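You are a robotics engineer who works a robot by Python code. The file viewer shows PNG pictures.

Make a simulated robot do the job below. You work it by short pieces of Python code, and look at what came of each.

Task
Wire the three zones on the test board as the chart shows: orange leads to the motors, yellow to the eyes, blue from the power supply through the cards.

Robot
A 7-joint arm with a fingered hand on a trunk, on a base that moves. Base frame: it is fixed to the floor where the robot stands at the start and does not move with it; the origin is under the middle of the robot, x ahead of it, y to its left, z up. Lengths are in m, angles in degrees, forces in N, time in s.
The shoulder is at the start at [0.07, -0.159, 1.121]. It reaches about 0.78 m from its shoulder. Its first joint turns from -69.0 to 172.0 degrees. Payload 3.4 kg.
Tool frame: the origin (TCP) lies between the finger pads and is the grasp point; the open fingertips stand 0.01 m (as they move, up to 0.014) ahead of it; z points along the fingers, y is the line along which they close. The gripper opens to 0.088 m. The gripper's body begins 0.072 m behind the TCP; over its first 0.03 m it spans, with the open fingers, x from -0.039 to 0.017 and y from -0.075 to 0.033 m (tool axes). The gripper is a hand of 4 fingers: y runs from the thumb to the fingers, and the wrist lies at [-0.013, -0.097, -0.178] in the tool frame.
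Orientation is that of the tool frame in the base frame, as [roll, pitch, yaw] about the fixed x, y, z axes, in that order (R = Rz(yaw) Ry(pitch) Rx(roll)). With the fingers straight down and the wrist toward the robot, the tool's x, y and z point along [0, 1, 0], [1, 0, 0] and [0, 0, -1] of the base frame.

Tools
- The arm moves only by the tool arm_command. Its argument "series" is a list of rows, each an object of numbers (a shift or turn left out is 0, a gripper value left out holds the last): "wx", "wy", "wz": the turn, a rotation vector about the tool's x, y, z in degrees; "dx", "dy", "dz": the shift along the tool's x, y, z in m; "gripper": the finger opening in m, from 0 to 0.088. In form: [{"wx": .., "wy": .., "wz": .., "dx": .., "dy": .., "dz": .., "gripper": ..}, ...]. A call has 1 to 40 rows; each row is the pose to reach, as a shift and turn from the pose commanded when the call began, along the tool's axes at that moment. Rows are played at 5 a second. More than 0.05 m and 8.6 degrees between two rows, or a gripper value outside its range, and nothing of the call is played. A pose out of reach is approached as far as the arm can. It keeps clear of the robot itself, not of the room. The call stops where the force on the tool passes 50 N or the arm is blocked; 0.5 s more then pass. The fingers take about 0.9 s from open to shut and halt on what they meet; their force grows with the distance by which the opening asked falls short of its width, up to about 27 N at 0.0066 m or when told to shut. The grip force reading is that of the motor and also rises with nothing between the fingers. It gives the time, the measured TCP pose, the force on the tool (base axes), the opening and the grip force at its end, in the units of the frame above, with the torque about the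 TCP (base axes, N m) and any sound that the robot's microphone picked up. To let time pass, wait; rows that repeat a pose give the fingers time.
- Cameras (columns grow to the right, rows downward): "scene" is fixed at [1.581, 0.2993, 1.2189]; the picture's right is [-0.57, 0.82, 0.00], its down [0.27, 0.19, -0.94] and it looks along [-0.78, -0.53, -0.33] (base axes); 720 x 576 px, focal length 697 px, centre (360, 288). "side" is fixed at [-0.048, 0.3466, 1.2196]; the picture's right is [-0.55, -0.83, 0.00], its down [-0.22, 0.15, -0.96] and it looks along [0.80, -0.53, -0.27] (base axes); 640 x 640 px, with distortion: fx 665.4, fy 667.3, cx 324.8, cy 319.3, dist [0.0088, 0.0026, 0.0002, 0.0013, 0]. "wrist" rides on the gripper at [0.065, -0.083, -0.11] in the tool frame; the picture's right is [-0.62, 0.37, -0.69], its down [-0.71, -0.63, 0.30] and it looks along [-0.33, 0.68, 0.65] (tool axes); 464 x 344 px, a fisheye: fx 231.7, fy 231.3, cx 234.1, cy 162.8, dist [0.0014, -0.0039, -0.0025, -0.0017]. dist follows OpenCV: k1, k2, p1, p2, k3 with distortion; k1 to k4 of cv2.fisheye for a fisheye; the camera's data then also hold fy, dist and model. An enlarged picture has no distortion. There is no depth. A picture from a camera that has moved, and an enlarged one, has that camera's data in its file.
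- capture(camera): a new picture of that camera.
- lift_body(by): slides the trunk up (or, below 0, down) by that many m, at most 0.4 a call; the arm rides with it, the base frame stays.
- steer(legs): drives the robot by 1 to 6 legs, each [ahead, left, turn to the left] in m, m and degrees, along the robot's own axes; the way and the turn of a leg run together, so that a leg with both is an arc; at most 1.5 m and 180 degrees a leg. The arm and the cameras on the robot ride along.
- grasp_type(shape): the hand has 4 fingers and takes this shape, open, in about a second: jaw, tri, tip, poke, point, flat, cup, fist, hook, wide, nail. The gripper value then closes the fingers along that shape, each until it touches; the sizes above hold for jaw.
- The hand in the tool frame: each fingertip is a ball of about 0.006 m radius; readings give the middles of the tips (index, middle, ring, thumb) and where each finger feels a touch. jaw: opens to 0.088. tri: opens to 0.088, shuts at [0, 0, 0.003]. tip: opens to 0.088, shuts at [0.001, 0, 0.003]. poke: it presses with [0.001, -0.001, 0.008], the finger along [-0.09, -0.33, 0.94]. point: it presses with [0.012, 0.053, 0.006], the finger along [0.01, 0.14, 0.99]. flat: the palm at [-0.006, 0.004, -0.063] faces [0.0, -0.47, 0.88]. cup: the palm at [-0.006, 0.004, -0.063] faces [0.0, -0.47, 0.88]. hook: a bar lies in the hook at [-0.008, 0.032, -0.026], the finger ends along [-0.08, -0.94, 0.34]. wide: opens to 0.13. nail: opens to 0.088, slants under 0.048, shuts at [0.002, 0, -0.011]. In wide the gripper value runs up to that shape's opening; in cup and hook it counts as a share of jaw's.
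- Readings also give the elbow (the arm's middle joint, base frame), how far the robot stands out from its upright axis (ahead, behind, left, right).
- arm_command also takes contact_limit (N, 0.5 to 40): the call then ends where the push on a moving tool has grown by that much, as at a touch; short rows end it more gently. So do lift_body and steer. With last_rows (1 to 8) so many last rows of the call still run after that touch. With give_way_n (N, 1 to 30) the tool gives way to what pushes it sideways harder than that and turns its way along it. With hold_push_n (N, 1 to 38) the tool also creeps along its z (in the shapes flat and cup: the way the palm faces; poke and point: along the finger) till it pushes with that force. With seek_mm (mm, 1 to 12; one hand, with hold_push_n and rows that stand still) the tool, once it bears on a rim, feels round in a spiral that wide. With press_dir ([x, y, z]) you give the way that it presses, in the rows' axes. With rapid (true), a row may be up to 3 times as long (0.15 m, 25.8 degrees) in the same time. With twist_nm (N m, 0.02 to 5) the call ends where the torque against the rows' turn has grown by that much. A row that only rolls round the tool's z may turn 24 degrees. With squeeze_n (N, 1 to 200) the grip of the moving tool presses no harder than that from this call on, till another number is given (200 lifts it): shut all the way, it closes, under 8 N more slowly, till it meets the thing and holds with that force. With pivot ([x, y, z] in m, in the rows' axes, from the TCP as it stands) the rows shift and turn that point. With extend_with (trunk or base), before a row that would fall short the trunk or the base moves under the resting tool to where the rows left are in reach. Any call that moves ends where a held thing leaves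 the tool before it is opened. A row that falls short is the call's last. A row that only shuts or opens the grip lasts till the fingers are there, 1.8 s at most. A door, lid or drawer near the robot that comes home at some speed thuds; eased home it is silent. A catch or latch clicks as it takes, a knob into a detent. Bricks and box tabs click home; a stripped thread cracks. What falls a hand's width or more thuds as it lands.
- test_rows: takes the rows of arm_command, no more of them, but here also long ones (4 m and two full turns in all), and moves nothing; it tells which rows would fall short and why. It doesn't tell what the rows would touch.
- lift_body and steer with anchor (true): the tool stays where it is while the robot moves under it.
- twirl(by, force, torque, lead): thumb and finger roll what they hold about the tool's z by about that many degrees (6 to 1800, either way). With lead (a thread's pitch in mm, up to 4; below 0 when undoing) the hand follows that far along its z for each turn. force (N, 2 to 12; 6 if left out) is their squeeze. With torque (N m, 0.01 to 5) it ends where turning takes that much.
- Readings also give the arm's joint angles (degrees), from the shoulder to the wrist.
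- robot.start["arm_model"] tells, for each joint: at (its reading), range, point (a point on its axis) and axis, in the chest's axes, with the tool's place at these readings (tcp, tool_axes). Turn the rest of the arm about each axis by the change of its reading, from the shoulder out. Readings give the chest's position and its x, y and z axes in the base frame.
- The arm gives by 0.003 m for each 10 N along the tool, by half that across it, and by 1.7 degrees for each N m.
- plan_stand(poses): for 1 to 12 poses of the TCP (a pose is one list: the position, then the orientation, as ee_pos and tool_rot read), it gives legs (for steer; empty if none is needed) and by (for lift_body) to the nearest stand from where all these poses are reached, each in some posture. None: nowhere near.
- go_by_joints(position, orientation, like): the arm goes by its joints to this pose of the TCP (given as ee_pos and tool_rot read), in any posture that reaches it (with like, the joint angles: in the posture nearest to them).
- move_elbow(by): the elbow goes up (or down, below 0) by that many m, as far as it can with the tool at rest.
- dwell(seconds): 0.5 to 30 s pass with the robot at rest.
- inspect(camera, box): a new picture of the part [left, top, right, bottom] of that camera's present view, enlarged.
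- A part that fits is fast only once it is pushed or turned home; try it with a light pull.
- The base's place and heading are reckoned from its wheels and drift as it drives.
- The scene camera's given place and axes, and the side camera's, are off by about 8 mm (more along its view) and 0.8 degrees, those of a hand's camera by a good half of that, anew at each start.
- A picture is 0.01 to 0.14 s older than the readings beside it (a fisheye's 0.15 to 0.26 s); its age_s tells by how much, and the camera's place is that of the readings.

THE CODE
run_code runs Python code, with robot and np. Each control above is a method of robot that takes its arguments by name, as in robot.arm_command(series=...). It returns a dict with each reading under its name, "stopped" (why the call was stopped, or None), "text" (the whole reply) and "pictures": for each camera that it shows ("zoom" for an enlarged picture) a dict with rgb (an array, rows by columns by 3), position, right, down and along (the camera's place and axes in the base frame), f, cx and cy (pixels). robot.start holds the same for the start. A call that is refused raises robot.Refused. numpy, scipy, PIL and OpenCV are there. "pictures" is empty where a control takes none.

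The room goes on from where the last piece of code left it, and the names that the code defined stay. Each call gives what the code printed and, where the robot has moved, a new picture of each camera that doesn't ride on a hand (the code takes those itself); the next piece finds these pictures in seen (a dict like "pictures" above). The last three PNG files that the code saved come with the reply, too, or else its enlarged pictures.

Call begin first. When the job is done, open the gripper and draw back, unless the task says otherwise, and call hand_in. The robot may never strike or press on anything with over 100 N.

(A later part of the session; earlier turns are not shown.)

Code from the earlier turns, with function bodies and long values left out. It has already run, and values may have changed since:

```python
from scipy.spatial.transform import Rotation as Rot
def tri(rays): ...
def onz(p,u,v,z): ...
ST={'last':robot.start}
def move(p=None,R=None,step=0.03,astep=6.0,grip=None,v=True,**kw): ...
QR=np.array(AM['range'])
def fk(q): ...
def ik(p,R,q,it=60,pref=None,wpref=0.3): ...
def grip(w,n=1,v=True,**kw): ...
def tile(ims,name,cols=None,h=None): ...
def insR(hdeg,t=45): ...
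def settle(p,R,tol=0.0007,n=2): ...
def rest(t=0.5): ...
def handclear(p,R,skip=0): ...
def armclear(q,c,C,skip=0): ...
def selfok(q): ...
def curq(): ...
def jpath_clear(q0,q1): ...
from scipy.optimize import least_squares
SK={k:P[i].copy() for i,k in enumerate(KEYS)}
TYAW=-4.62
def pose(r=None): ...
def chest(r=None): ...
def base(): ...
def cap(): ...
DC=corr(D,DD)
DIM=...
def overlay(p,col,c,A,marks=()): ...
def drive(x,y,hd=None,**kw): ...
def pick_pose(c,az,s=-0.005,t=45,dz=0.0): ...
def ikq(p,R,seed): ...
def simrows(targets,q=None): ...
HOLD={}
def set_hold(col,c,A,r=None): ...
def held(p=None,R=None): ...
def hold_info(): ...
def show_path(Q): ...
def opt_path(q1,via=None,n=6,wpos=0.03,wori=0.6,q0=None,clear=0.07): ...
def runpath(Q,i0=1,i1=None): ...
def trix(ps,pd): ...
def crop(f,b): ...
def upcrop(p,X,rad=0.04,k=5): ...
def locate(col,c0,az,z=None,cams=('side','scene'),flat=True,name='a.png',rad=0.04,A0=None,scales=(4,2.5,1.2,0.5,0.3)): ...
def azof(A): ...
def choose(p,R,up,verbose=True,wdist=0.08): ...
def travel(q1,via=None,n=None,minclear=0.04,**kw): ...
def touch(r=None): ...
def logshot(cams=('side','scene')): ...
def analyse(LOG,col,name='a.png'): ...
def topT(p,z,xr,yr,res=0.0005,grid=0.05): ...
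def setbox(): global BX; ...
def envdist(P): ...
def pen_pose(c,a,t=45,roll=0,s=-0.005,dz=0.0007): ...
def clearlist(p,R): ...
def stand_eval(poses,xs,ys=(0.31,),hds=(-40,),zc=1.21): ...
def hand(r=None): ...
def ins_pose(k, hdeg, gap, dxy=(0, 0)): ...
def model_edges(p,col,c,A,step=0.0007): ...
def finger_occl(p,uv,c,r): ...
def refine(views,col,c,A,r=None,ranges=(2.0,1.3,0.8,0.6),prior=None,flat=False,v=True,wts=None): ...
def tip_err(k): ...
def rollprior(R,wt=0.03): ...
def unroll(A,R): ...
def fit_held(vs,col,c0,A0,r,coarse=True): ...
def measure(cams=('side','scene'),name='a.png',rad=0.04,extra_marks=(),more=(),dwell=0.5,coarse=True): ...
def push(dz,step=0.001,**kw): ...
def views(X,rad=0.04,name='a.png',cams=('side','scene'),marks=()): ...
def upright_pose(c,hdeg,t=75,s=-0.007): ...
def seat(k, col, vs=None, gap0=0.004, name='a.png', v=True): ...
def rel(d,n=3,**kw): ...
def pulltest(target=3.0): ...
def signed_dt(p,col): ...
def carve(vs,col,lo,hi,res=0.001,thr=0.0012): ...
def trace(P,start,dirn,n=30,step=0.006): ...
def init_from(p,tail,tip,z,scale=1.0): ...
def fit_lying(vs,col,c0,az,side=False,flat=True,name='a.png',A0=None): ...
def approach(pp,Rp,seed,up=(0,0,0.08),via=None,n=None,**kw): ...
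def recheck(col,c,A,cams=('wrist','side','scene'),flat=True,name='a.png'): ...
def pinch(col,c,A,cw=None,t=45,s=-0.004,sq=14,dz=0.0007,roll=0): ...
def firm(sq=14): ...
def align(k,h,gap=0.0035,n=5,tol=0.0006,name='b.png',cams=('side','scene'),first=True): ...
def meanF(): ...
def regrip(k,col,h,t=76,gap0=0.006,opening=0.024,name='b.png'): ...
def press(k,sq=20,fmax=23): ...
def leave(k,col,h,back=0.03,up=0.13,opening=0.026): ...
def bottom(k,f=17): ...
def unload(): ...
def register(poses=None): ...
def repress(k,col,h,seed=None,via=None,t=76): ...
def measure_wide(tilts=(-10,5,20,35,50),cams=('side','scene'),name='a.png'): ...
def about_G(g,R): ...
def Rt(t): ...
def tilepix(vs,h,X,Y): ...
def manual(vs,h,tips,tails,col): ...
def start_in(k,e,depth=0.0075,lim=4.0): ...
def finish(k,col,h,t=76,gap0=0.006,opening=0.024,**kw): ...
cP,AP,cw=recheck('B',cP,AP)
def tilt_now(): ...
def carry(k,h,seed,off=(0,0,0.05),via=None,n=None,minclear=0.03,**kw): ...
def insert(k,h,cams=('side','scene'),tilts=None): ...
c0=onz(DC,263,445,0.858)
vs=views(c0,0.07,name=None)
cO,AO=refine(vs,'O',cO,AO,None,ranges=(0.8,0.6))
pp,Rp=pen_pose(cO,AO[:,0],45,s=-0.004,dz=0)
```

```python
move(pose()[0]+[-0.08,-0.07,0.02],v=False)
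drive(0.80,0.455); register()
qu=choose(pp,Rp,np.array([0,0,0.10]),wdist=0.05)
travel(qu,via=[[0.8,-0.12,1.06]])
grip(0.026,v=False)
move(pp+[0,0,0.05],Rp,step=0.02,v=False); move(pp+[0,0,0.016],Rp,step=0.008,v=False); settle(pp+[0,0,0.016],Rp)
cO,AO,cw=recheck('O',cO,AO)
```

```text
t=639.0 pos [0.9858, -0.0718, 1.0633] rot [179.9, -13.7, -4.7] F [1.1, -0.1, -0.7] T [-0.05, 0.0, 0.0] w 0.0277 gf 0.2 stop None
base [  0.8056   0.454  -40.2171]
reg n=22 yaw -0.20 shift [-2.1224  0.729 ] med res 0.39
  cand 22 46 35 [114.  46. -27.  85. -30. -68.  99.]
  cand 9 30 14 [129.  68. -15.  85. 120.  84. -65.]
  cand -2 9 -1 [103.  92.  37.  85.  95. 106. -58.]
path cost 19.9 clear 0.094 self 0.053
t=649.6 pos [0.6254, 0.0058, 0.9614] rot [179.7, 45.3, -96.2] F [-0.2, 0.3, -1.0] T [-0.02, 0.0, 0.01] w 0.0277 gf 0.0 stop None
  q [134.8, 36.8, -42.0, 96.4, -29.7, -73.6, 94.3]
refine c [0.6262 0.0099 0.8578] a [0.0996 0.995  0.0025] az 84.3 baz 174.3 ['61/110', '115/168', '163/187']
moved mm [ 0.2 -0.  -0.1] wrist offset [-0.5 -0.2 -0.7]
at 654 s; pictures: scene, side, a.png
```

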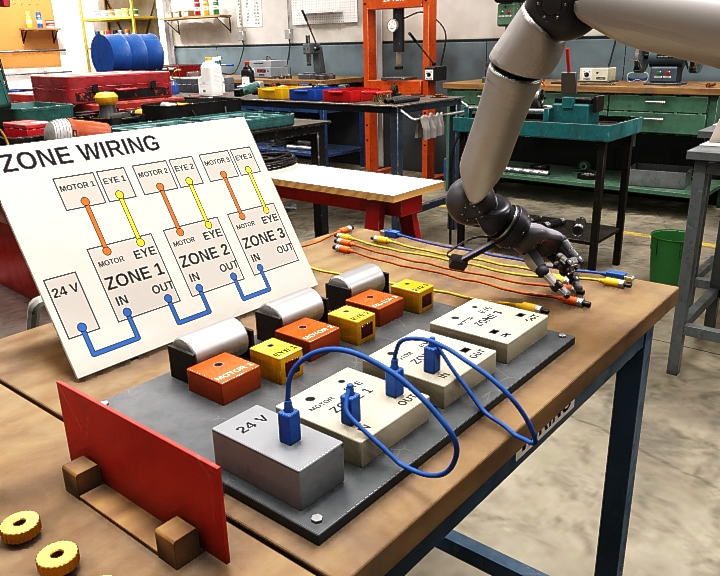

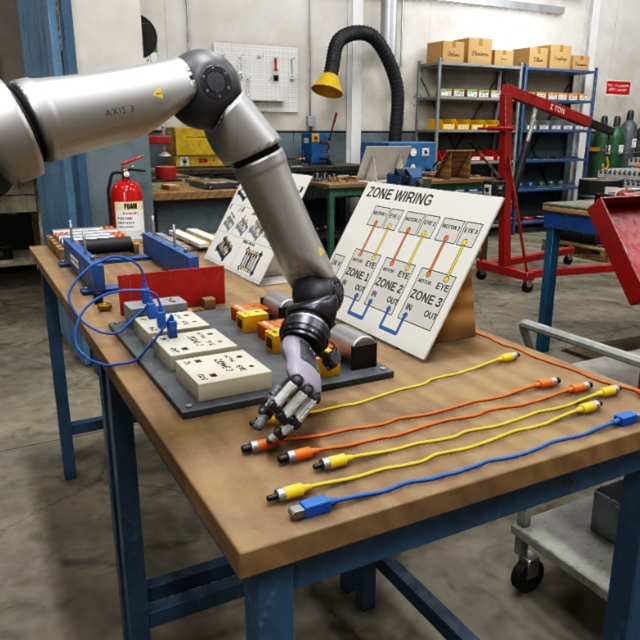

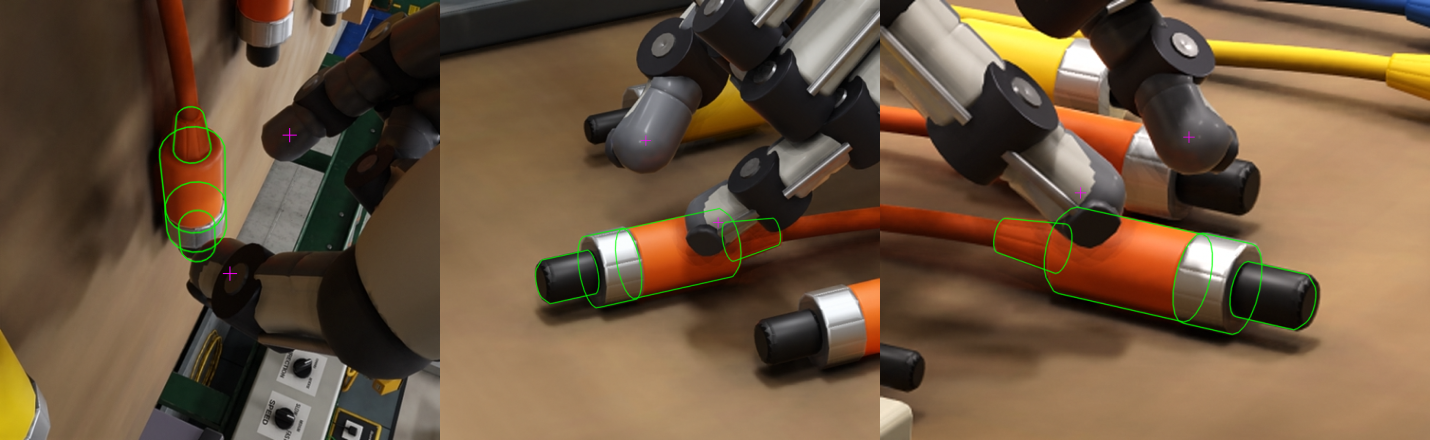

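```python
def opt_seq(WP,q0,qend=None,clear=0.06,wsm=25):
    # WP: list of (pos, sigma_pos, R, sigma_rot); returns joint waypoints
    c,C=chest(); q0=np.array(q0,float); n=len(WP); cache={}
    def one(i,q):
        key=(i,q.tobytes())
        if key not in cache:
            p,R,_,_=fk(q); m=np.minimum(q-QR[:,0],QR[:,1]-q); P,sp,Rd,sr=WP[i]
            rv=Rot.from_matrix((C@R)@Rd.T).as_rotvec()
            cache[key]=np.r_[(c+C@p-P)/sp,rv/(np.radians(sr)*np.array([1,1,2.0 if sr>4 else 1])),np.maximum(0,np.array([12,20,15,12,15,12,15])-m)/3,max(0,clear-armclear(q,c,C))/0.005,max(0,0.04-selfok(q))/0.005]
        return cache[key]
    def f(x):
        Q=x.reshape(-1,7); A=np.r_[[q0],Q]
        return np.r_[np.concatenate([one(i,q) for i,q in enumerate(Q)]),(np.diff(A,axis=0)/wsm).ravel()]
    if qend is None:
        x0=[]; q=q0
        for P,sp,Rd,sr in WP:
            q=ik(C.T@(np.array(P)-c),C.T@Rd,q,14)[0]; x0.append(q)
    else: x0=[q0+(np.array(qend)-q0)*(i+1)/n for i in range(n)]
    s=least_squares(f,np.array(x0).ravel(),x_scale=10,max_nfev=40)
    Q=[q0]+list(s.x.reshape(-1,7))
    cl=min(jpath_clear(a,b) for a,b in zip(Q,Q[1:])); so=min(selfok(a+(b-a)*t) for a,b in zip(Q,Q[1:]) for t in (0.33,0.66,1))
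    print('seq cost %.1f clear %.3f self %.3f'%(s.cost,cl,so)); return Q,s.cost
pp,Rp=pen_pose(cw,AO[:,0],45,s=-0.004,dz=0); set_hold('O',cw,AO); HOLD['c']=Rp.T@(cw-pp); HOLD['A']=Rp.T@AO
qs=simrows([(pp+[0,-0.02,0.07],Rp)])[0]
def WPs(L): return [(np.array(p,float),sp,R,sr) for p,sp,R,sr in L]
WP=WPs([([0.62,-0.04,1.0],0.015,insR(-96,105),15),([0.62,-0.08,1.08],0.015,insR(-90,75),15),([0.62,-0.12,1.16],0.015,insR(-80,50),12),([0.63,-0.15,1.24],0.015,insR(-70,45),12),([0.65,-0.15,1.31],0.01,insR(-60,45),12),
 ([0.75,-0.10,1.33],0.01,insR(-45,45),12),([0.86,-0.07,1.335],0.01,insR(-25,45),12),([0.98,-0.07,1.29],0.01,insR(-5,45),10),([1.10,-0.08,1.17],0.005,insR(15,45),3)])
res=[opt_seq(WP,qs,qe) for qe in (None,[110,40,65,90,15,60,-20],[130,10,-10,90,-100,-50,100])]
Q=min(res,key=lambda r:r[1])[0]; show_path(Q)
```

```text
seq cost 21.5 clear 0.068 self 0.038
seq cost 76.3 clear 0.068 self 0.085
seq cost 45.0 clear 0.068 self 0.036
[126.  42. -36.  87. -30. -75.  94.] [ 0.625 -0.016  0.929] a [0.1 1.  0. ] y [-1.   0.1  0. ] elbow [0.75 0.03 1.3 ]
[132.  17. -59. 104.  -4. -53.  83.] [ 0.62  -0.041  1.   ] a [ 0.15  0.9  -0.41] y [-0.99  0.14 -0.04] elbow [0.84 0.08 1.36]
[137.   1. -73. 117.  21. -35.  65.] [ 0.619 -0.082  1.08 ] a [ 0.1   0.61 -0.78] y [-0.99  0.03 -0.11] elbow [0.88 0.14 1.4 ]
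[146.  -4. -81. 119.  46. -26.  40.] [ 0.617 -0.124  1.16 ] a [ 0.11  0.3  -0.95] y [-0.98 -0.14 -0.16] elbow [0.87 0.18 1.43]
[150.  -4. -88. 112.  63. -37.  14.] [ 0.628 -0.153  1.241] a [ 0.1   0.17 -0.98] y [-0.9  -0.41 -0.16] elbow [0.85 0.19 1.44]
[150.  -3. -98. 105.  75. -57.  -6.] [ 0.649 -0.151  1.31 ] a [ 0.05  0.09 -0.99] y [-0.73 -0.68 -0.1 ] elbow [0.85 0.19 1.45]
[149.  -4. -99. 103.  81. -88. -24.] [ 0.748 -0.103  1.33 ] a [ 0.06  0.14 -0.99] y [-0.19 -0.97 -0.15] elbow [0.85 0.19 1.45]
[ 151.   -4.  -84.   97.   83. -102.  -34.] [ 0.859 -0.074  1.334] a [ 0.06  0.15 -0.99] y [ 0.38 -0.92 -0.12] elbow [0.85 0.19 1.45]
[153.  -4. -58.  96.  85. -87. -40.] [ 0.98  -0.075  1.288] a [ 0.09  0.11 -0.99] y [ 0.6  -0.8  -0.04] elbow [0.85 0.19 1.45]
[154.  -4. -26. 108.  99. -37. -47.] [ 1.1   -0.082  1.169] a [ 0.01  0.03 -1.  ] y [ 0.3  -0.95 -0.03] elbow [0.87 0.2  1.44]
at 654 s; pictures: none, as the robot has not moved
```

```python
def pinch2(col,c,A,cw=None,sq=16,tries=2,**kw):
    for i in range(tries):
        pp,Rp=pinch(col,c,A,cw,sq=sq,**kw)
        if ST['last']['gripper_force']>0.7*sq or i==tries-1: break
        grip(0.022,n=2,v=False)
    return pp,Rp
cw[2]=0.8577
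pp,Rp=pinch2('O',cO,AO,cw,s=-0.003,dz=0)
move(pp+[0,-0.002,0.015],step=0.006,v=False); hand(); move(pp+[0,-0.02,0.07],step=0.015,v=False); hand()
runpath(Q,1,4); hand()
c,A=held(); vs=views(c,0.045,cams=('wrist','side','scene'),name=None); tile([overlay(p,'O',c,A) for p in vs],'a.png',h=400)
```

```text
at pinch: err mm [ 0.  -0.8 -0.4] F [-0.9, -0.4, -0.3] None []
   w 0.0120 gf 7.7 idx [0.9 9.2 3.4] thb [  0.7 -13.6   1.8] ['touch: [[0.0005, 0.0058, 0.0025], -, -, [-0.0006, -0.0072, 0.0016]]']
in hand c [-3.  -0.2  4.7] tilt 45.3 skew -0.2 b [-0.006  1.    -0.002]
at pinch: err mm [-0.6  0.3  0.5] F [-0.1, 0.2, -0.1] None []
   w 0.0102 gf 16.3 idx [2.2 8.6 2.7] thb [  0.2 -12.    1.6] ['touch: [[0.0016, 0.0062, 0.0026], -, -, [0.0009, -0.0083, 0.0021]]']
in hand c [-1.7 -0.8  5.1] tilt 45.2 skew 0.4 b [ 0.003  1.    -0.005]
   w 0.0102 gf 15.4 idx [2.2 8.6 2.7] thb [  0.2 -12.    1.6] ['touch: [[0.001, 0.0064, 0.0035], -, -, [0.0013, -0.0094, 0.0019]]']
   w 0.0103 gf 16.3 idx [1.2 9.3 3.2] thb [  1.8 -12.1   2. ] ['touch: [[0.0016, 0.0056, 0.003], -, -, [0.0018, -0.0084, 0.0019]]']
t=671.4 pos [0.618, -0.1231, 1.1596] rot [-169.5, -28.4, -86.6] F [0.5, 0.3, -0.4] T [0.02, -0.02, 0.02] w 0.0101 gf 16.2 stop None
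  q [147.3, -3.8, -80.1, 119.7, 43.6, -25.5, 41.5]
   w 0.0101 gf 16.2 idx [1.2 9.3 3.2] thb [ -0.1 -11.9   2.7] ['touch: [[-0.0003, 0.006, 0.0037], -, -, [-0.0007, -0.0079, 0.0021]]']
at 672 s; pictures: scene, side, a.png
```

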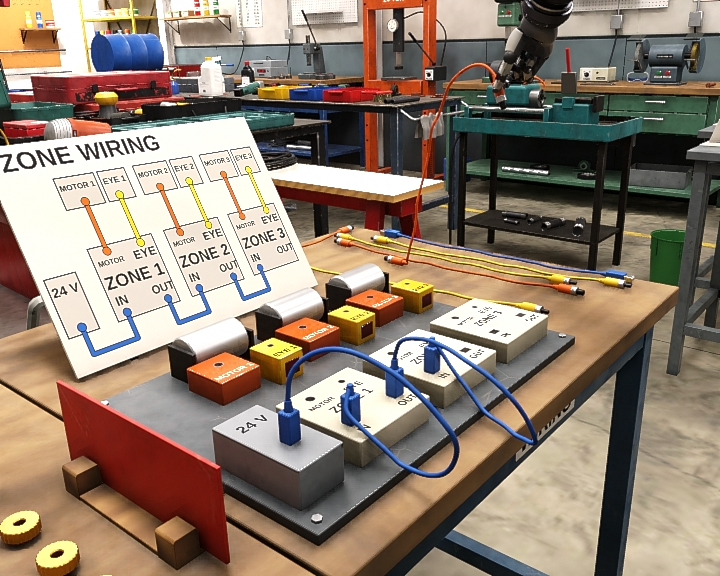

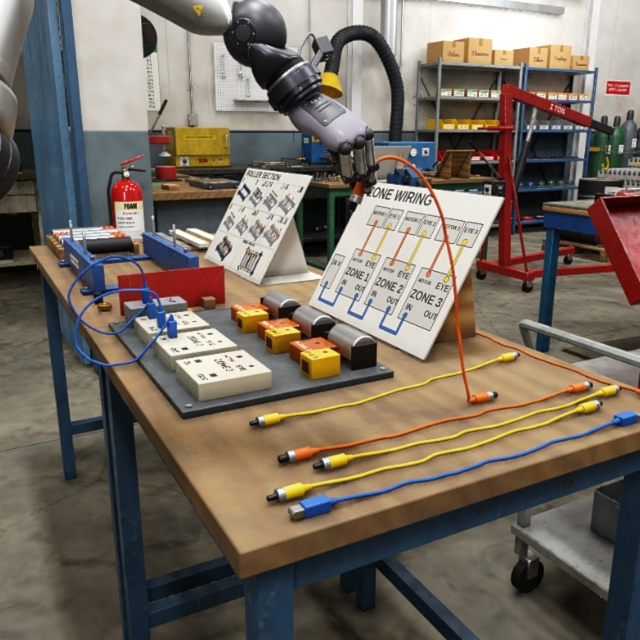

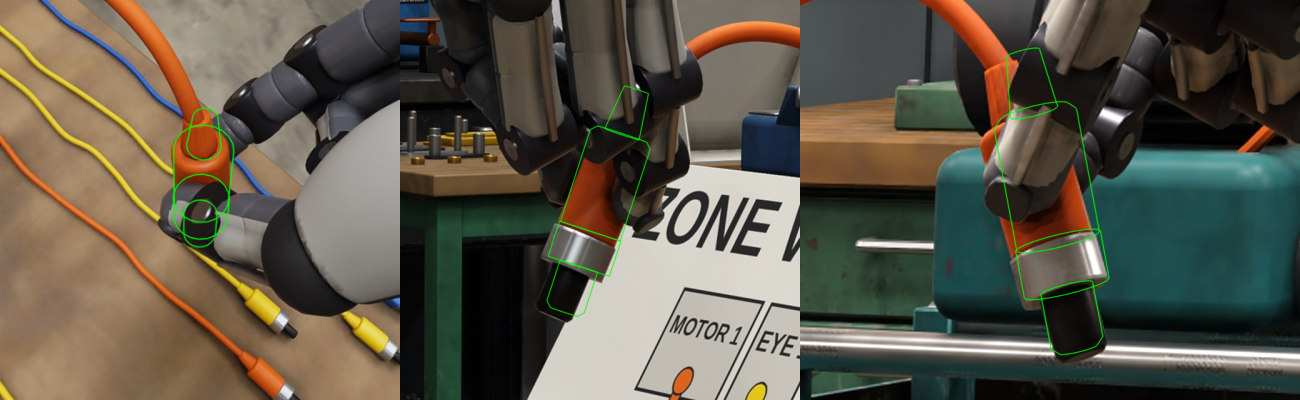

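```python
grip(0.0,n=1,squeeze_n=20,v=False); hand()
WP=WPs([([0.64,-0.10,1.22],0.015,insR(-60,50),12),([0.70,-0.05,1.275],0.01,insR(-35,50),12),([0.79,-0.02,1.28],0.01,insR(-15,50),12),([0.90,-0.03,1.26],0.01,insR(-10,50),10),([1.0,-0.05,1.215],0.01,insR(-10,50),10)])
Q,cost=opt_seq(WP,curq()); show_path(Q)
runpath(Q); hand()
c,A=held(); vs=views(c,0.045,cams=('wrist',),name=None)+views([0.85,-0.05,0.92],0.1,name=None); tile([overlay(vs[0],'O',c,A)]+vs[1:],'a.png',h=400)
```

```text
w 0.0099 gf 19.9 idx [1.2 9.3 3.2] thb [ -0.5 -11.    2.1] ['touch: [[0.0008, 0.0051, 0.0032], -, -, [0.0005, -0.0079, 0.0018]]']
seq cost 70.7 clear 0.213 self 0.040
[147.  -4. -80. 120.  44. -26.  42.] [ 0.618 -0.123  1.16 ] a [ 0.11  0.29 -0.95] y [-0.98 -0.14 -0.16] elbow [0.86 0.18 1.43]
[150.  -4. -95. 117.  66. -52.  -4.] [ 0.637 -0.104  1.221] a [ 0.07  0.3  -0.95] y [-0.78 -0.57 -0.25] elbow [0.85 0.19 1.44]
[ 149.   -4. -106.  116.   76.  -87.  -35.] [ 0.698 -0.052  1.275] a [ 0.03  0.18 -0.98] y [-0.29 -0.94 -0.19] elbow [0.85 0.19 1.44]
[ 144.   -7. -100.  119.   82. -105.  -44.] [ 0.785 -0.027  1.278] a [ 0.11  0.17 -0.98] y [ 0.11 -0.98 -0.17] elbow [0.88 0.19 1.43]
[  95.  -19. -132.  122.  109. -114.  -19.] [ 0.882 -0.06   1.263] a [-0.22  0.07 -0.97] y [-0.16 -0.99 -0.04] elbow [1.   0.17 1.24]
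[  70.  -19. -137.  122.  151. -113.   -1.] [ 0.994 -0.085  1.216] a [-0.07 -0.11 -0.99] y [ 0.09 -0.99  0.1 ] elbow [1.   0.17 1.13]
Traceback (most recent call last):
  File "code96", line 5, in <module>
    runpath(Q); hand()
    ~~~~~~~^^^
  File "code27", line 28, in runpath
    r=goq(q)
  File "code22", line 26, in goq
    return upd(robot.go_by_joints(position=[float(x) for x in w2o(p)],orientation=[float(x) for x in rpy(Rz(W['yaw']).T@R)],like=[float(x) for x in q]),v)
               ~~~~~~~~~~~~~~~~~~^^^^^^^^^^^^^^^^^^^^^^^^^^^^^^^^^^^^^^^^^^^^^^^^^^^^^^^^^^^^^^^^^^^^^^^^^^^^^^^^^^^^^^^^^^^^^^^^^^^^^^^^^^^^^^^^^^^^^^
Refused: it found no way there; nothing moved
at 681 s; pictures: scene, side
```

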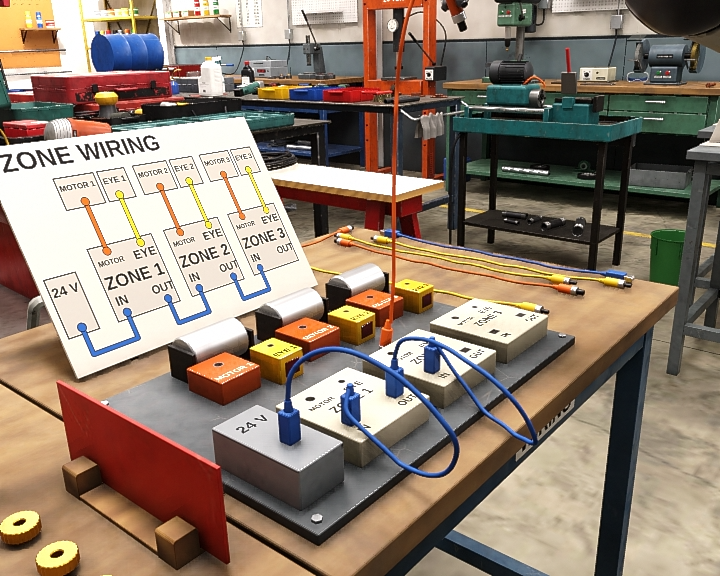

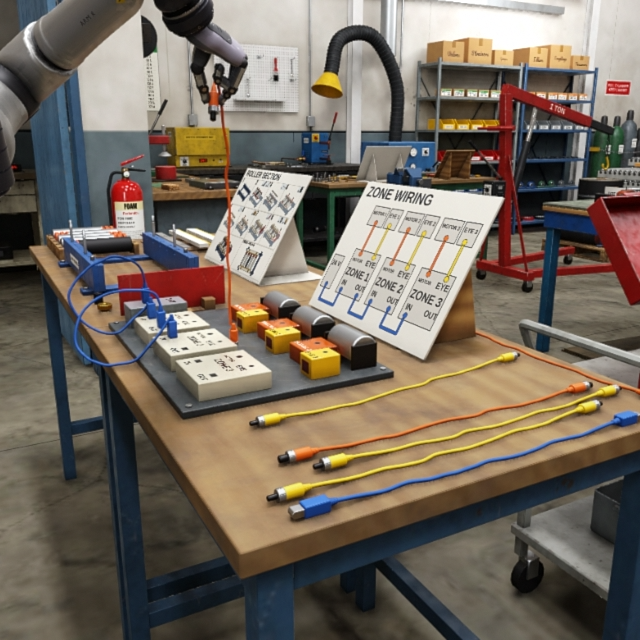

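```python
import inspect as _i
print(pose()); print(base()); print(curq())
print(HOLD)
```

```text
(array([ 0.8829, -0.061 ,  1.2638]), array([[ 0.8358, -0.1617,  0.5247],
       [-0.164 , -0.9855, -0.0425],
       [ 0.524 , -0.0505, -0.8502]]))
[  0.8053   0.4553 -40.3995]
[ 101.8  -23.9 -126.   122.2  103.3 -106.6  -21.2]
{'col': 'O', 'c': array([-0.0017, -0.0008,  0.0051]), 'A': array([[-0.7052,  0.0035, -0.709 ],
       [ 0.0062,  1.    , -0.0012],
       [ 0.709 , -0.0053, -0.7052]])}
at 681 s; pictures: none, as the robot has not moved
```

```python
from PIL import Image
for c in ['scene','side','wrist']:
    r=robot.capture(camera=c)
    Image.fromarray(r['pictures'][c]['rgb']).save(f'{c}.png')
```

```text
at 682 s; pictures: scene.png, side.png, wrist.png
```

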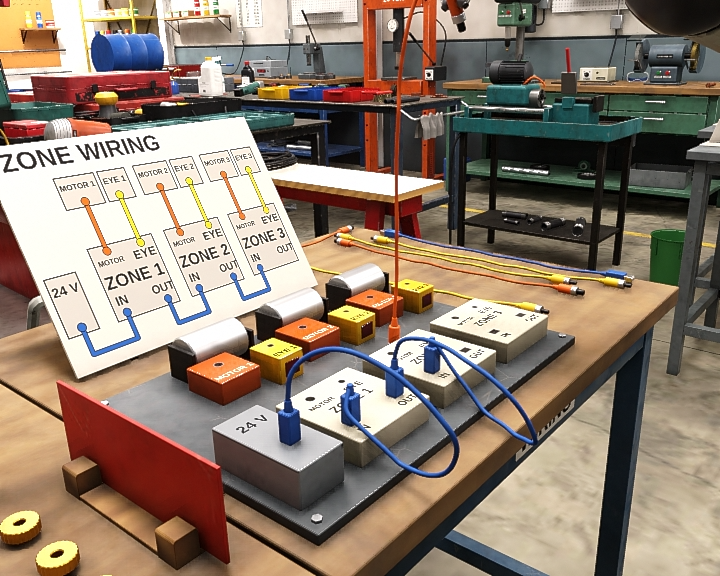

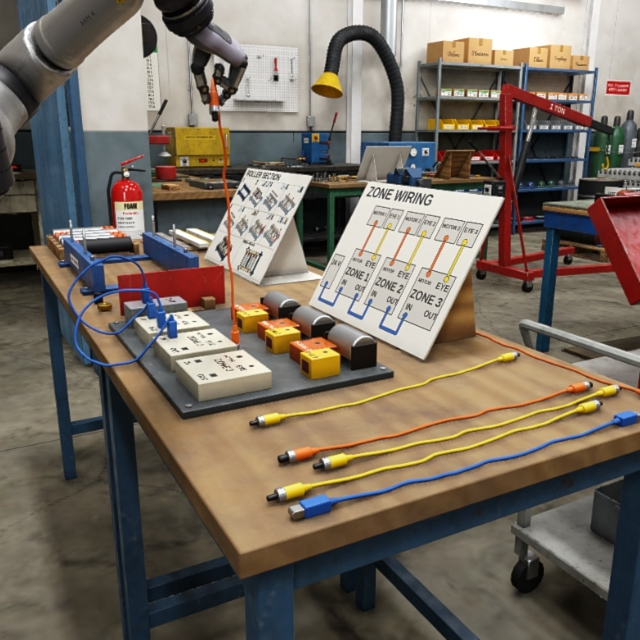

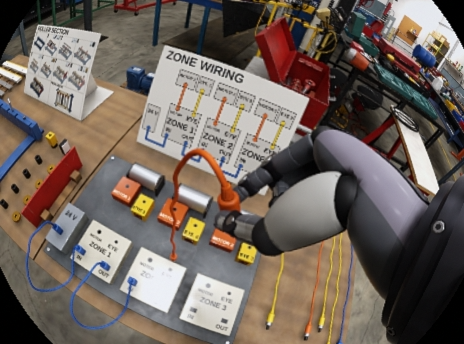

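```python
c,A=held(); vs=views(c,0.05,cams=('wrist','side'),name=None)
tile([overlay(p,'O',c,A) for p in vs],'a.png',h=480)
```

```text
at 682 s; pictures: a.png
```

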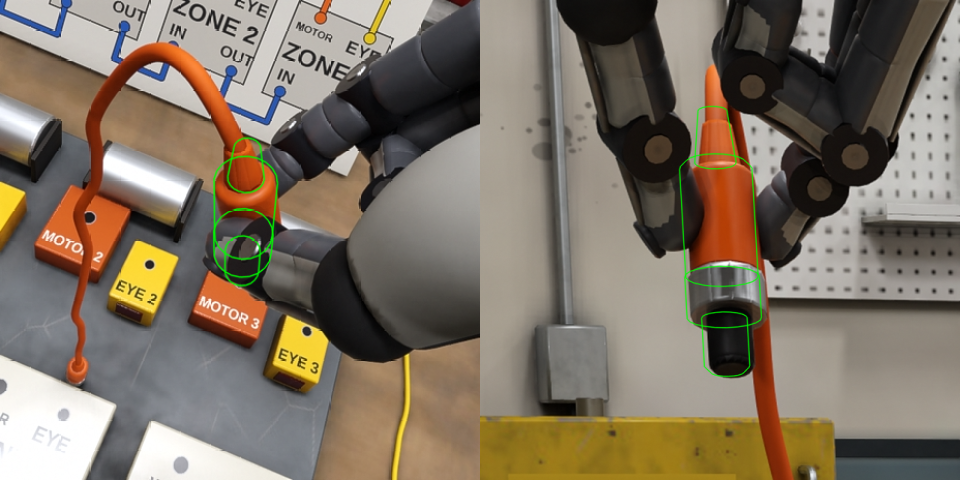

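```python
measure(cams=('wrist','side'),name='b.png')
vs=views([0.95,-0.08,0.91],0.06,cams=('side','scene'),name='a.png',marks=[SK['2M'],SK['2E']])
p,R=pose()
for d in ([0,0,0.02],[-0.13,0.04,0.02],[-0.13,0.0,0.02]):
    print(d,simrows([(p+d,R)]))
```

```text
refine c [ 0.8815 -0.0598  1.2573] a [-0.4178  0.1452 -0.8968] az 160.8 baz -100.0 ['31/33', '171/178']
in hand c [-4.8 -0.7  4.9] tilt 32.5 skew -1.7 b [-0.025  1.     0.017]
   w 0.0092 gf 20.1 idx [1.2 9.3 3.2] thb [ -0.2 -11.5   0.9] ['touch: [[0.0011, 0.0068, 0.0028], -, -, [-0.0002, -0.0068, 0.0026]]']
[0, 0, 0.02] (array([ 104.2137,  -22.561 , -127.0815,  119.1165,  101.8136, -107.7855,  -20.1097]), np.float64(0.43904054348748645), np.float64(0.339305679533655))
[-0.13, 0.04, 0.02] (array([ 116.3444,   -5.1868, -128.7771,  123.6073,   90.5722, -115.    ,  -46.745 ]), np.float64(0.0), np.float64(0.33930567034311815))
[-0.13, 0.0, 0.02] (array([ 114.6666,   -1.7571, -125.2299,  117.076 ,   97.4787, -113.4999,  -41.6036]), np.float64(1.5000560821147388), np.float64(0.33930567748353585))
at 683 s; pictures: scene, side, b.png, a.png
```

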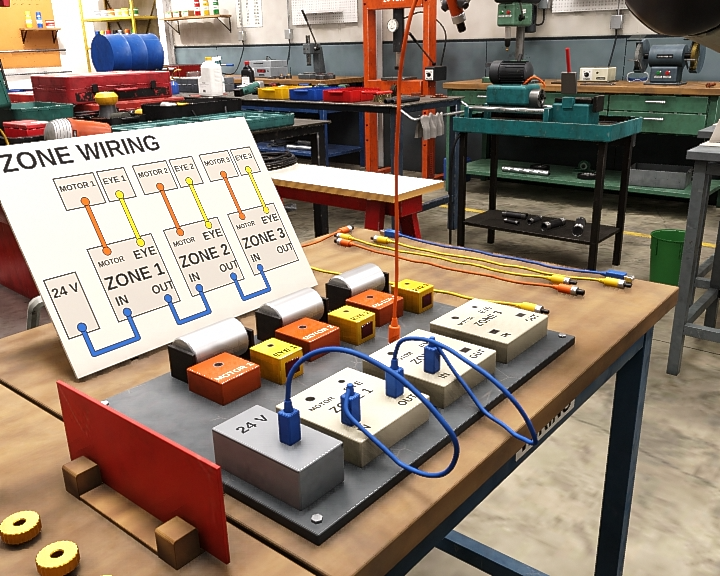

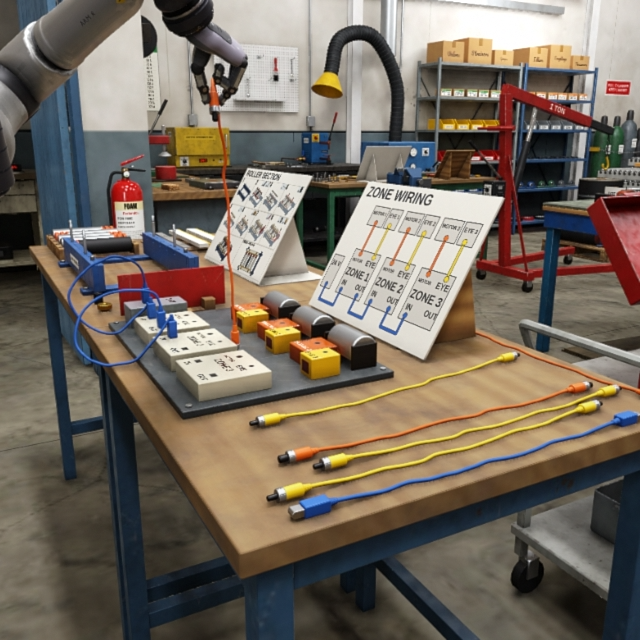

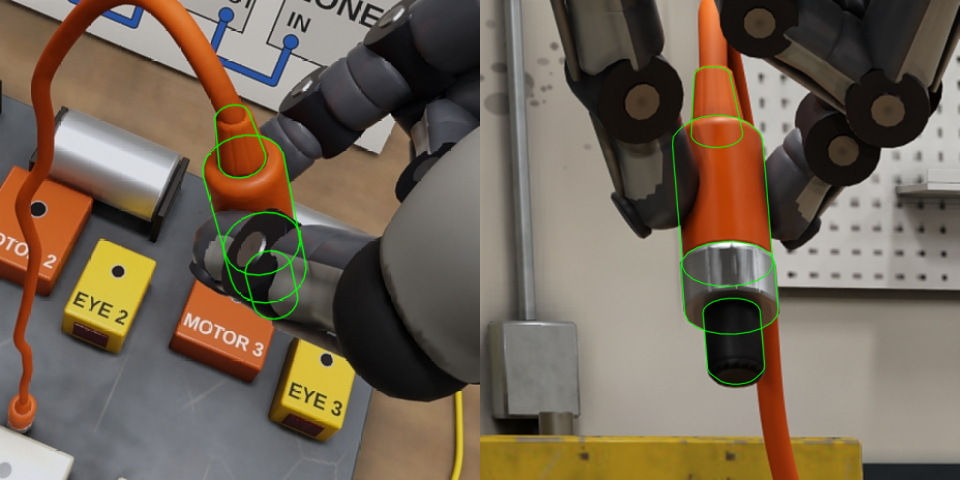

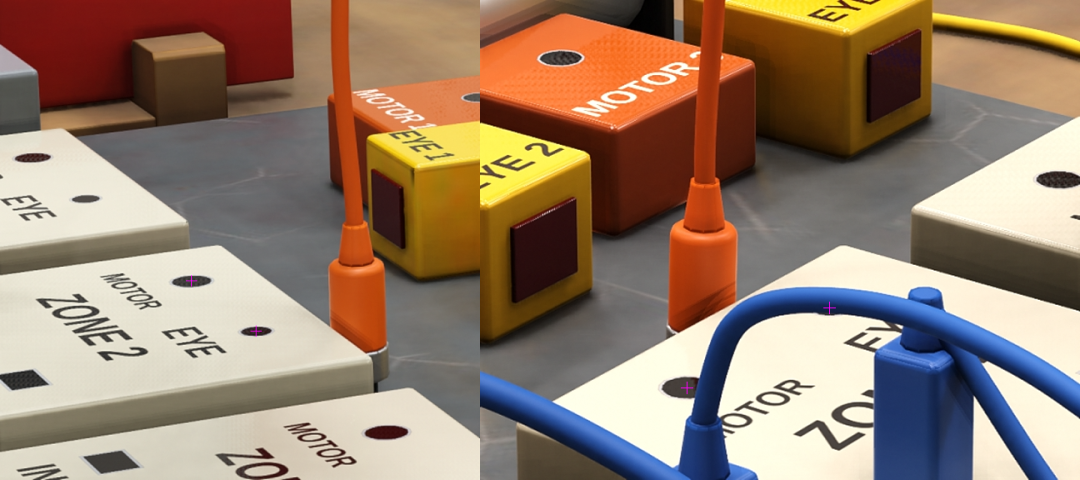

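```python
print(QR.T)
p,R=pose()
print(simrows([(p+[0,0,0.042],R)]))
move(p+[0,0,0.042],R,step=0.008)
rest(1.0)
vs=views([0.955,-0.10,0.93],0.06,cams=('side','scene'),name='a.png',marks=[SK['2M'],SK['2E']])
hand()
```

```text
[[ -66.  -23. -147.    2. -164. -115. -172.]
 [ 170.  147.  147.  144.  164.  115.  172.]]
(array([ 106.8603,  -21.3341, -128.3454,  115.2428,  100.2737, -108.9497,  -18.3667]), np.float64(0.3710194956584374), np.float64(0.33930568990248594))
t=684.4 pos [0.8833, -0.0581, 1.3076] rot [-176.6, -31.6, -11.0] F [-0.4, 0.1, 0.2] T [0.02, -0.02, 0.01] w 0.0092 gf 20.3 stop None
   > touch: [[0.0009, 0.0069, 0.0028], -, -, [0.0003, -0.0063, 0.002]]
   > joints allow a turn about the tool's z of: [120.0, -190.0]
   w 0.0092 gf 19.9 idx [1.2 9.3 3.2] thb [ -0.2 -11.5   0.9] ['touch: [[0.0014, 0.0071, 0.0029], -, -, [0.0, -0.0061, 0.0019]]']
at 686 s; pictures: scene, side, a.png
```

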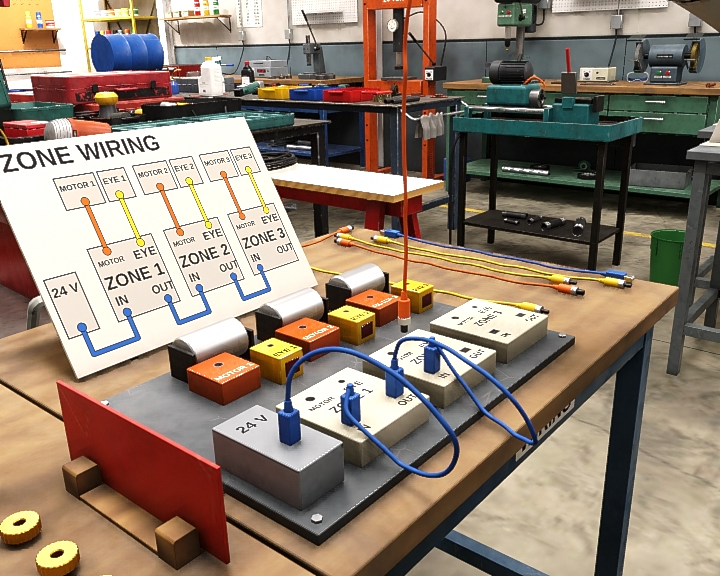

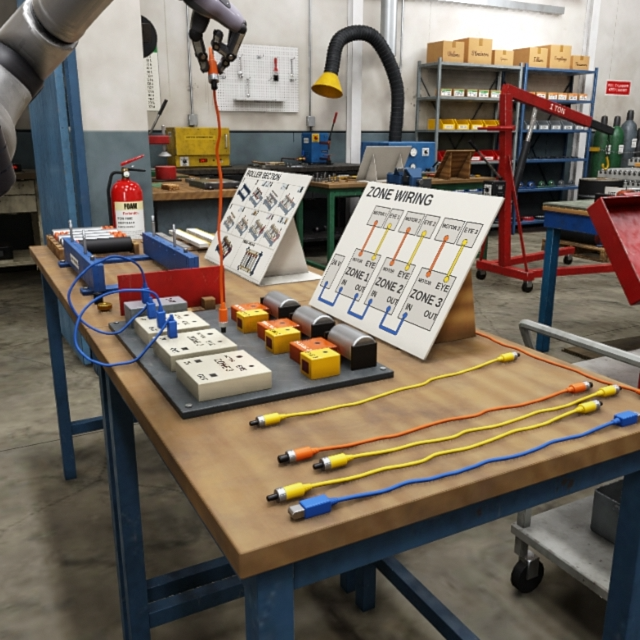

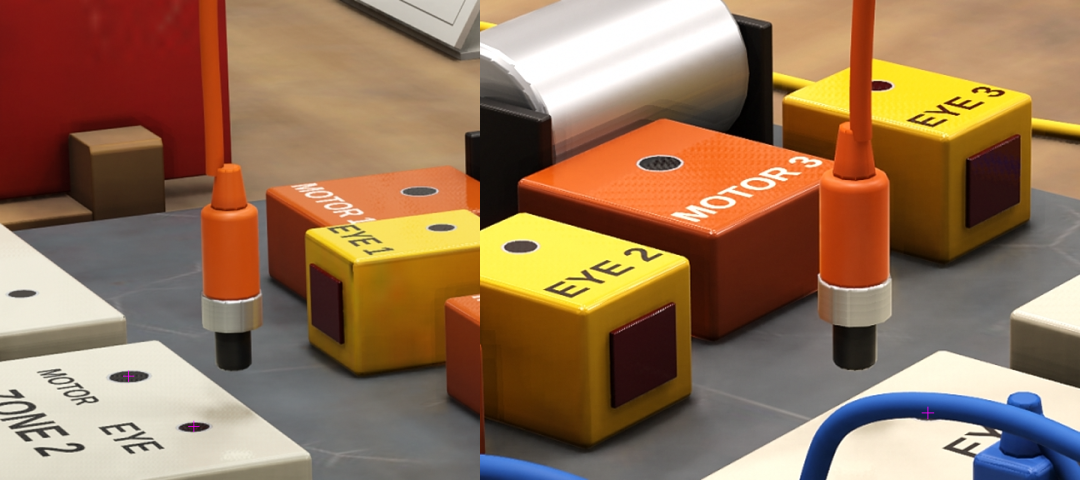

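```python
T,e=tri([tilepix(vs,480,234,366),tilepix(vs,480,855,366)]); print(T,e)
b=base(); tgt=np.array([0.80,-0.035]); d=tgt-T[:2]
print(d)
drive(b[0]+d[0],b[1]+d[1]); rest(2.0)
vs=views([0.80,-0.035,0.92],0.06,cams=('side','scene'),name='a.png',marks=[SK['3M'],SK['3E']]); hand()
```

```text
[ 0.9425 -0.0908  0.9012] [0.001028998463321277, 0.0010289984633213773]
[-0.1425  0.0558]
t=688.5 pos [0.7375, 0.0002, 1.3076] rot [-176.9, -31.5, -10.7] F [0.3, -0.5, -0.8] T [-0.01, 0.02, 0.0] w 0.0092 gf 19.5 stop None
   > touch: [[0.0013, 0.0074, 0.0034], -, -, [0.0003, -0.0069, 0.0018]]
base [  0.6528   0.5143 -40.4995]
   w 0.0092 gf 20.2 idx [1.2 9.3 3.2] thb [  0.  -11.2   2.1] ['touch: [[0.0014, 0.007, 0.003], -, -, [0.0003, -0.0067, 0.0025]]']
at 691 s; pictures: scene, side, a.png
```

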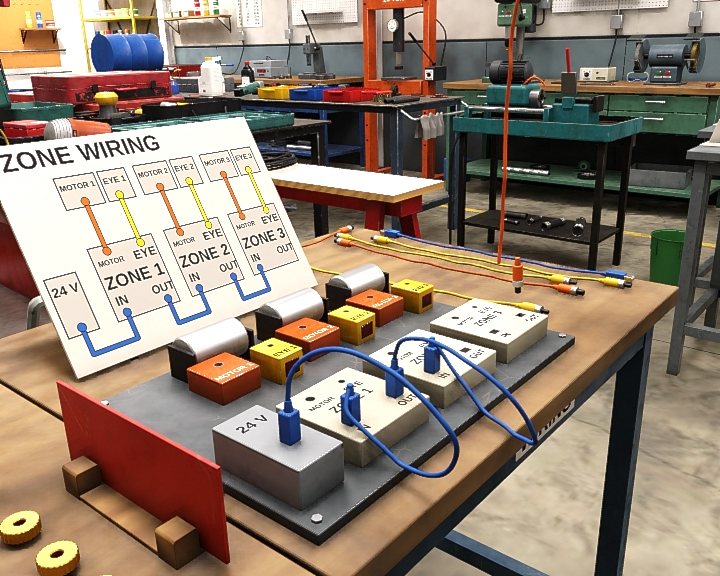

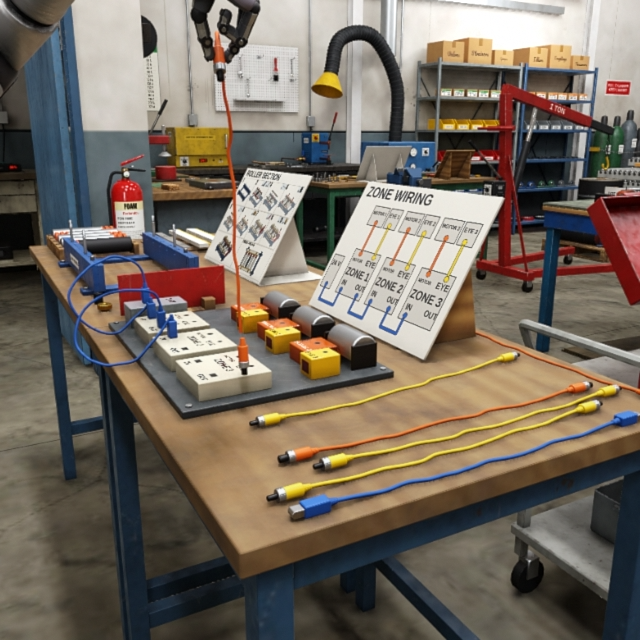

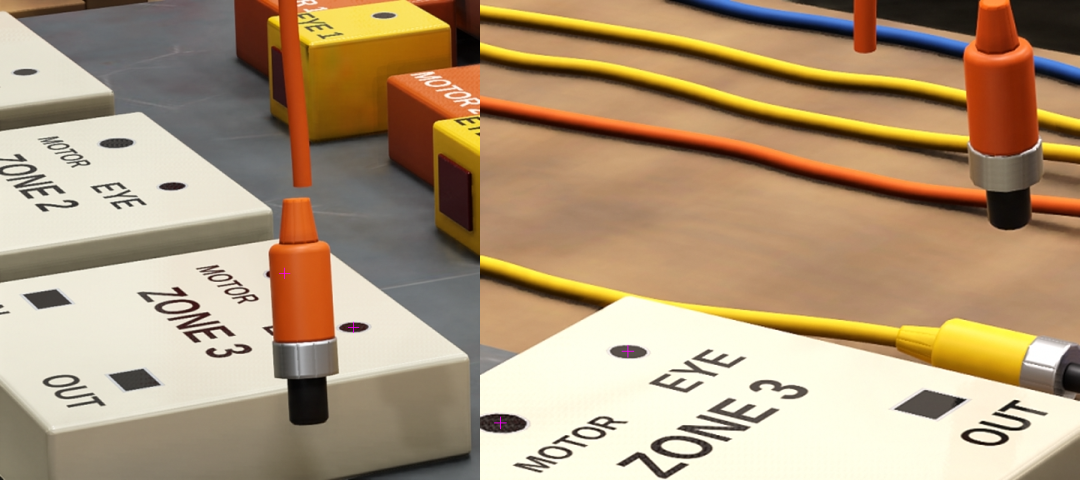

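```python
ims=[]
for i in range(4):
    rest(2.3)
    v=views([0.79,-0.035,0.925],0.06,cams=('scene',),name=None); ims.append(overlay(v[0],None,None,None,[]))
tile(ims,'a.png',h=280); hand()
```

```text
w 0.0090 gf 19.9 idx [1.2 9.3 3.2] thb [  0.  -10.7   1.6] ['touch: [[0.0007, 0.0069, 0.003], -, -, [0.0003, -0.0075, 0.0023]]']
at 703 s; pictures: scene, side, a.png
```

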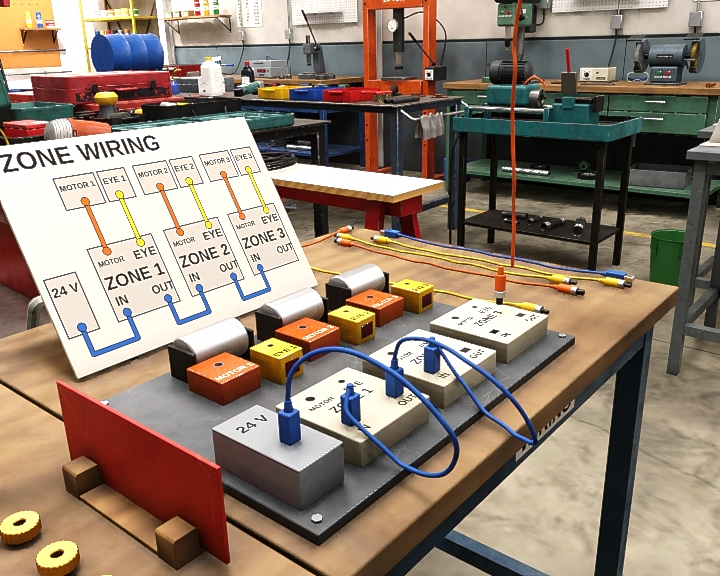

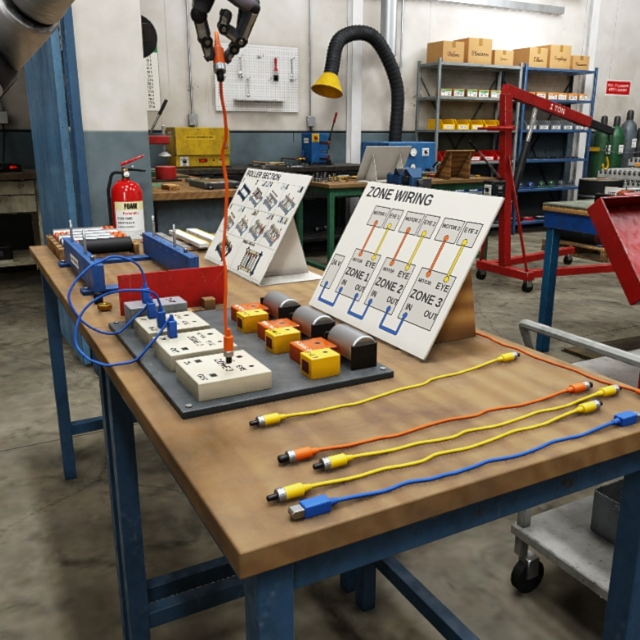

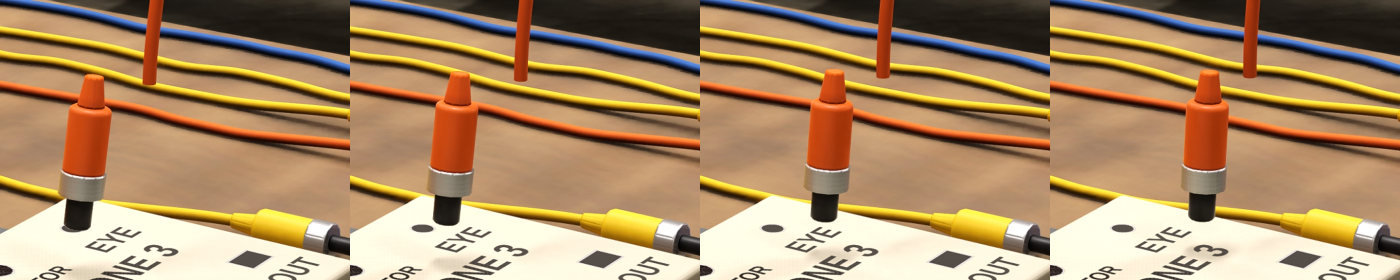

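```python
p,R=pose()
tg=[(p+[0.015,0,-0.013],R),(p+[0.04,0,-0.024],R),(p+[0.075,-0.005,-0.065],R)]
print(simrows(tg))
move(tg[0][0],R,step=0.003,v=False); rest(1.0)
v0=views([0.815,-0.035,0.91],0.06,cams=('scene',),name=None)
move(tg[1][0],R,step=0.004,v=False); rest(0.5)
v1=views([0.815,-0.035,0.91],0.06,cams=('scene',),name=None)
move(tg[2][0],R,step=0.008,v=False); rest(0.5)
v2=views([0.815,-0.035,0.91],0.06,cams=('scene','side'),name=None)
tile([overlay(v,None,None,None,[]) for v in v0+v1+v2],'a.png',h=300); hand(); print(curq())
```

```text
(array([  84.9413,  -23.    , -136.1103,  120.5786,  114.997 , -109.055 ,   -5.1204]), -1, np.float64(0.3218885433833279))
   w 0.0090 gf 20.4 idx [1.2 9.3 3.2] thb [  0.1 -11.1   1.9] ['touch: [[0.0006, 0.0056, 0.003], -, -, [-0.0001, -0.0077, 0.0014]]']
[  82.   -23.6 -139.9  120.1  118.3 -112.7   -2.7]
at 714 s; pictures: scene, side, a.png
```

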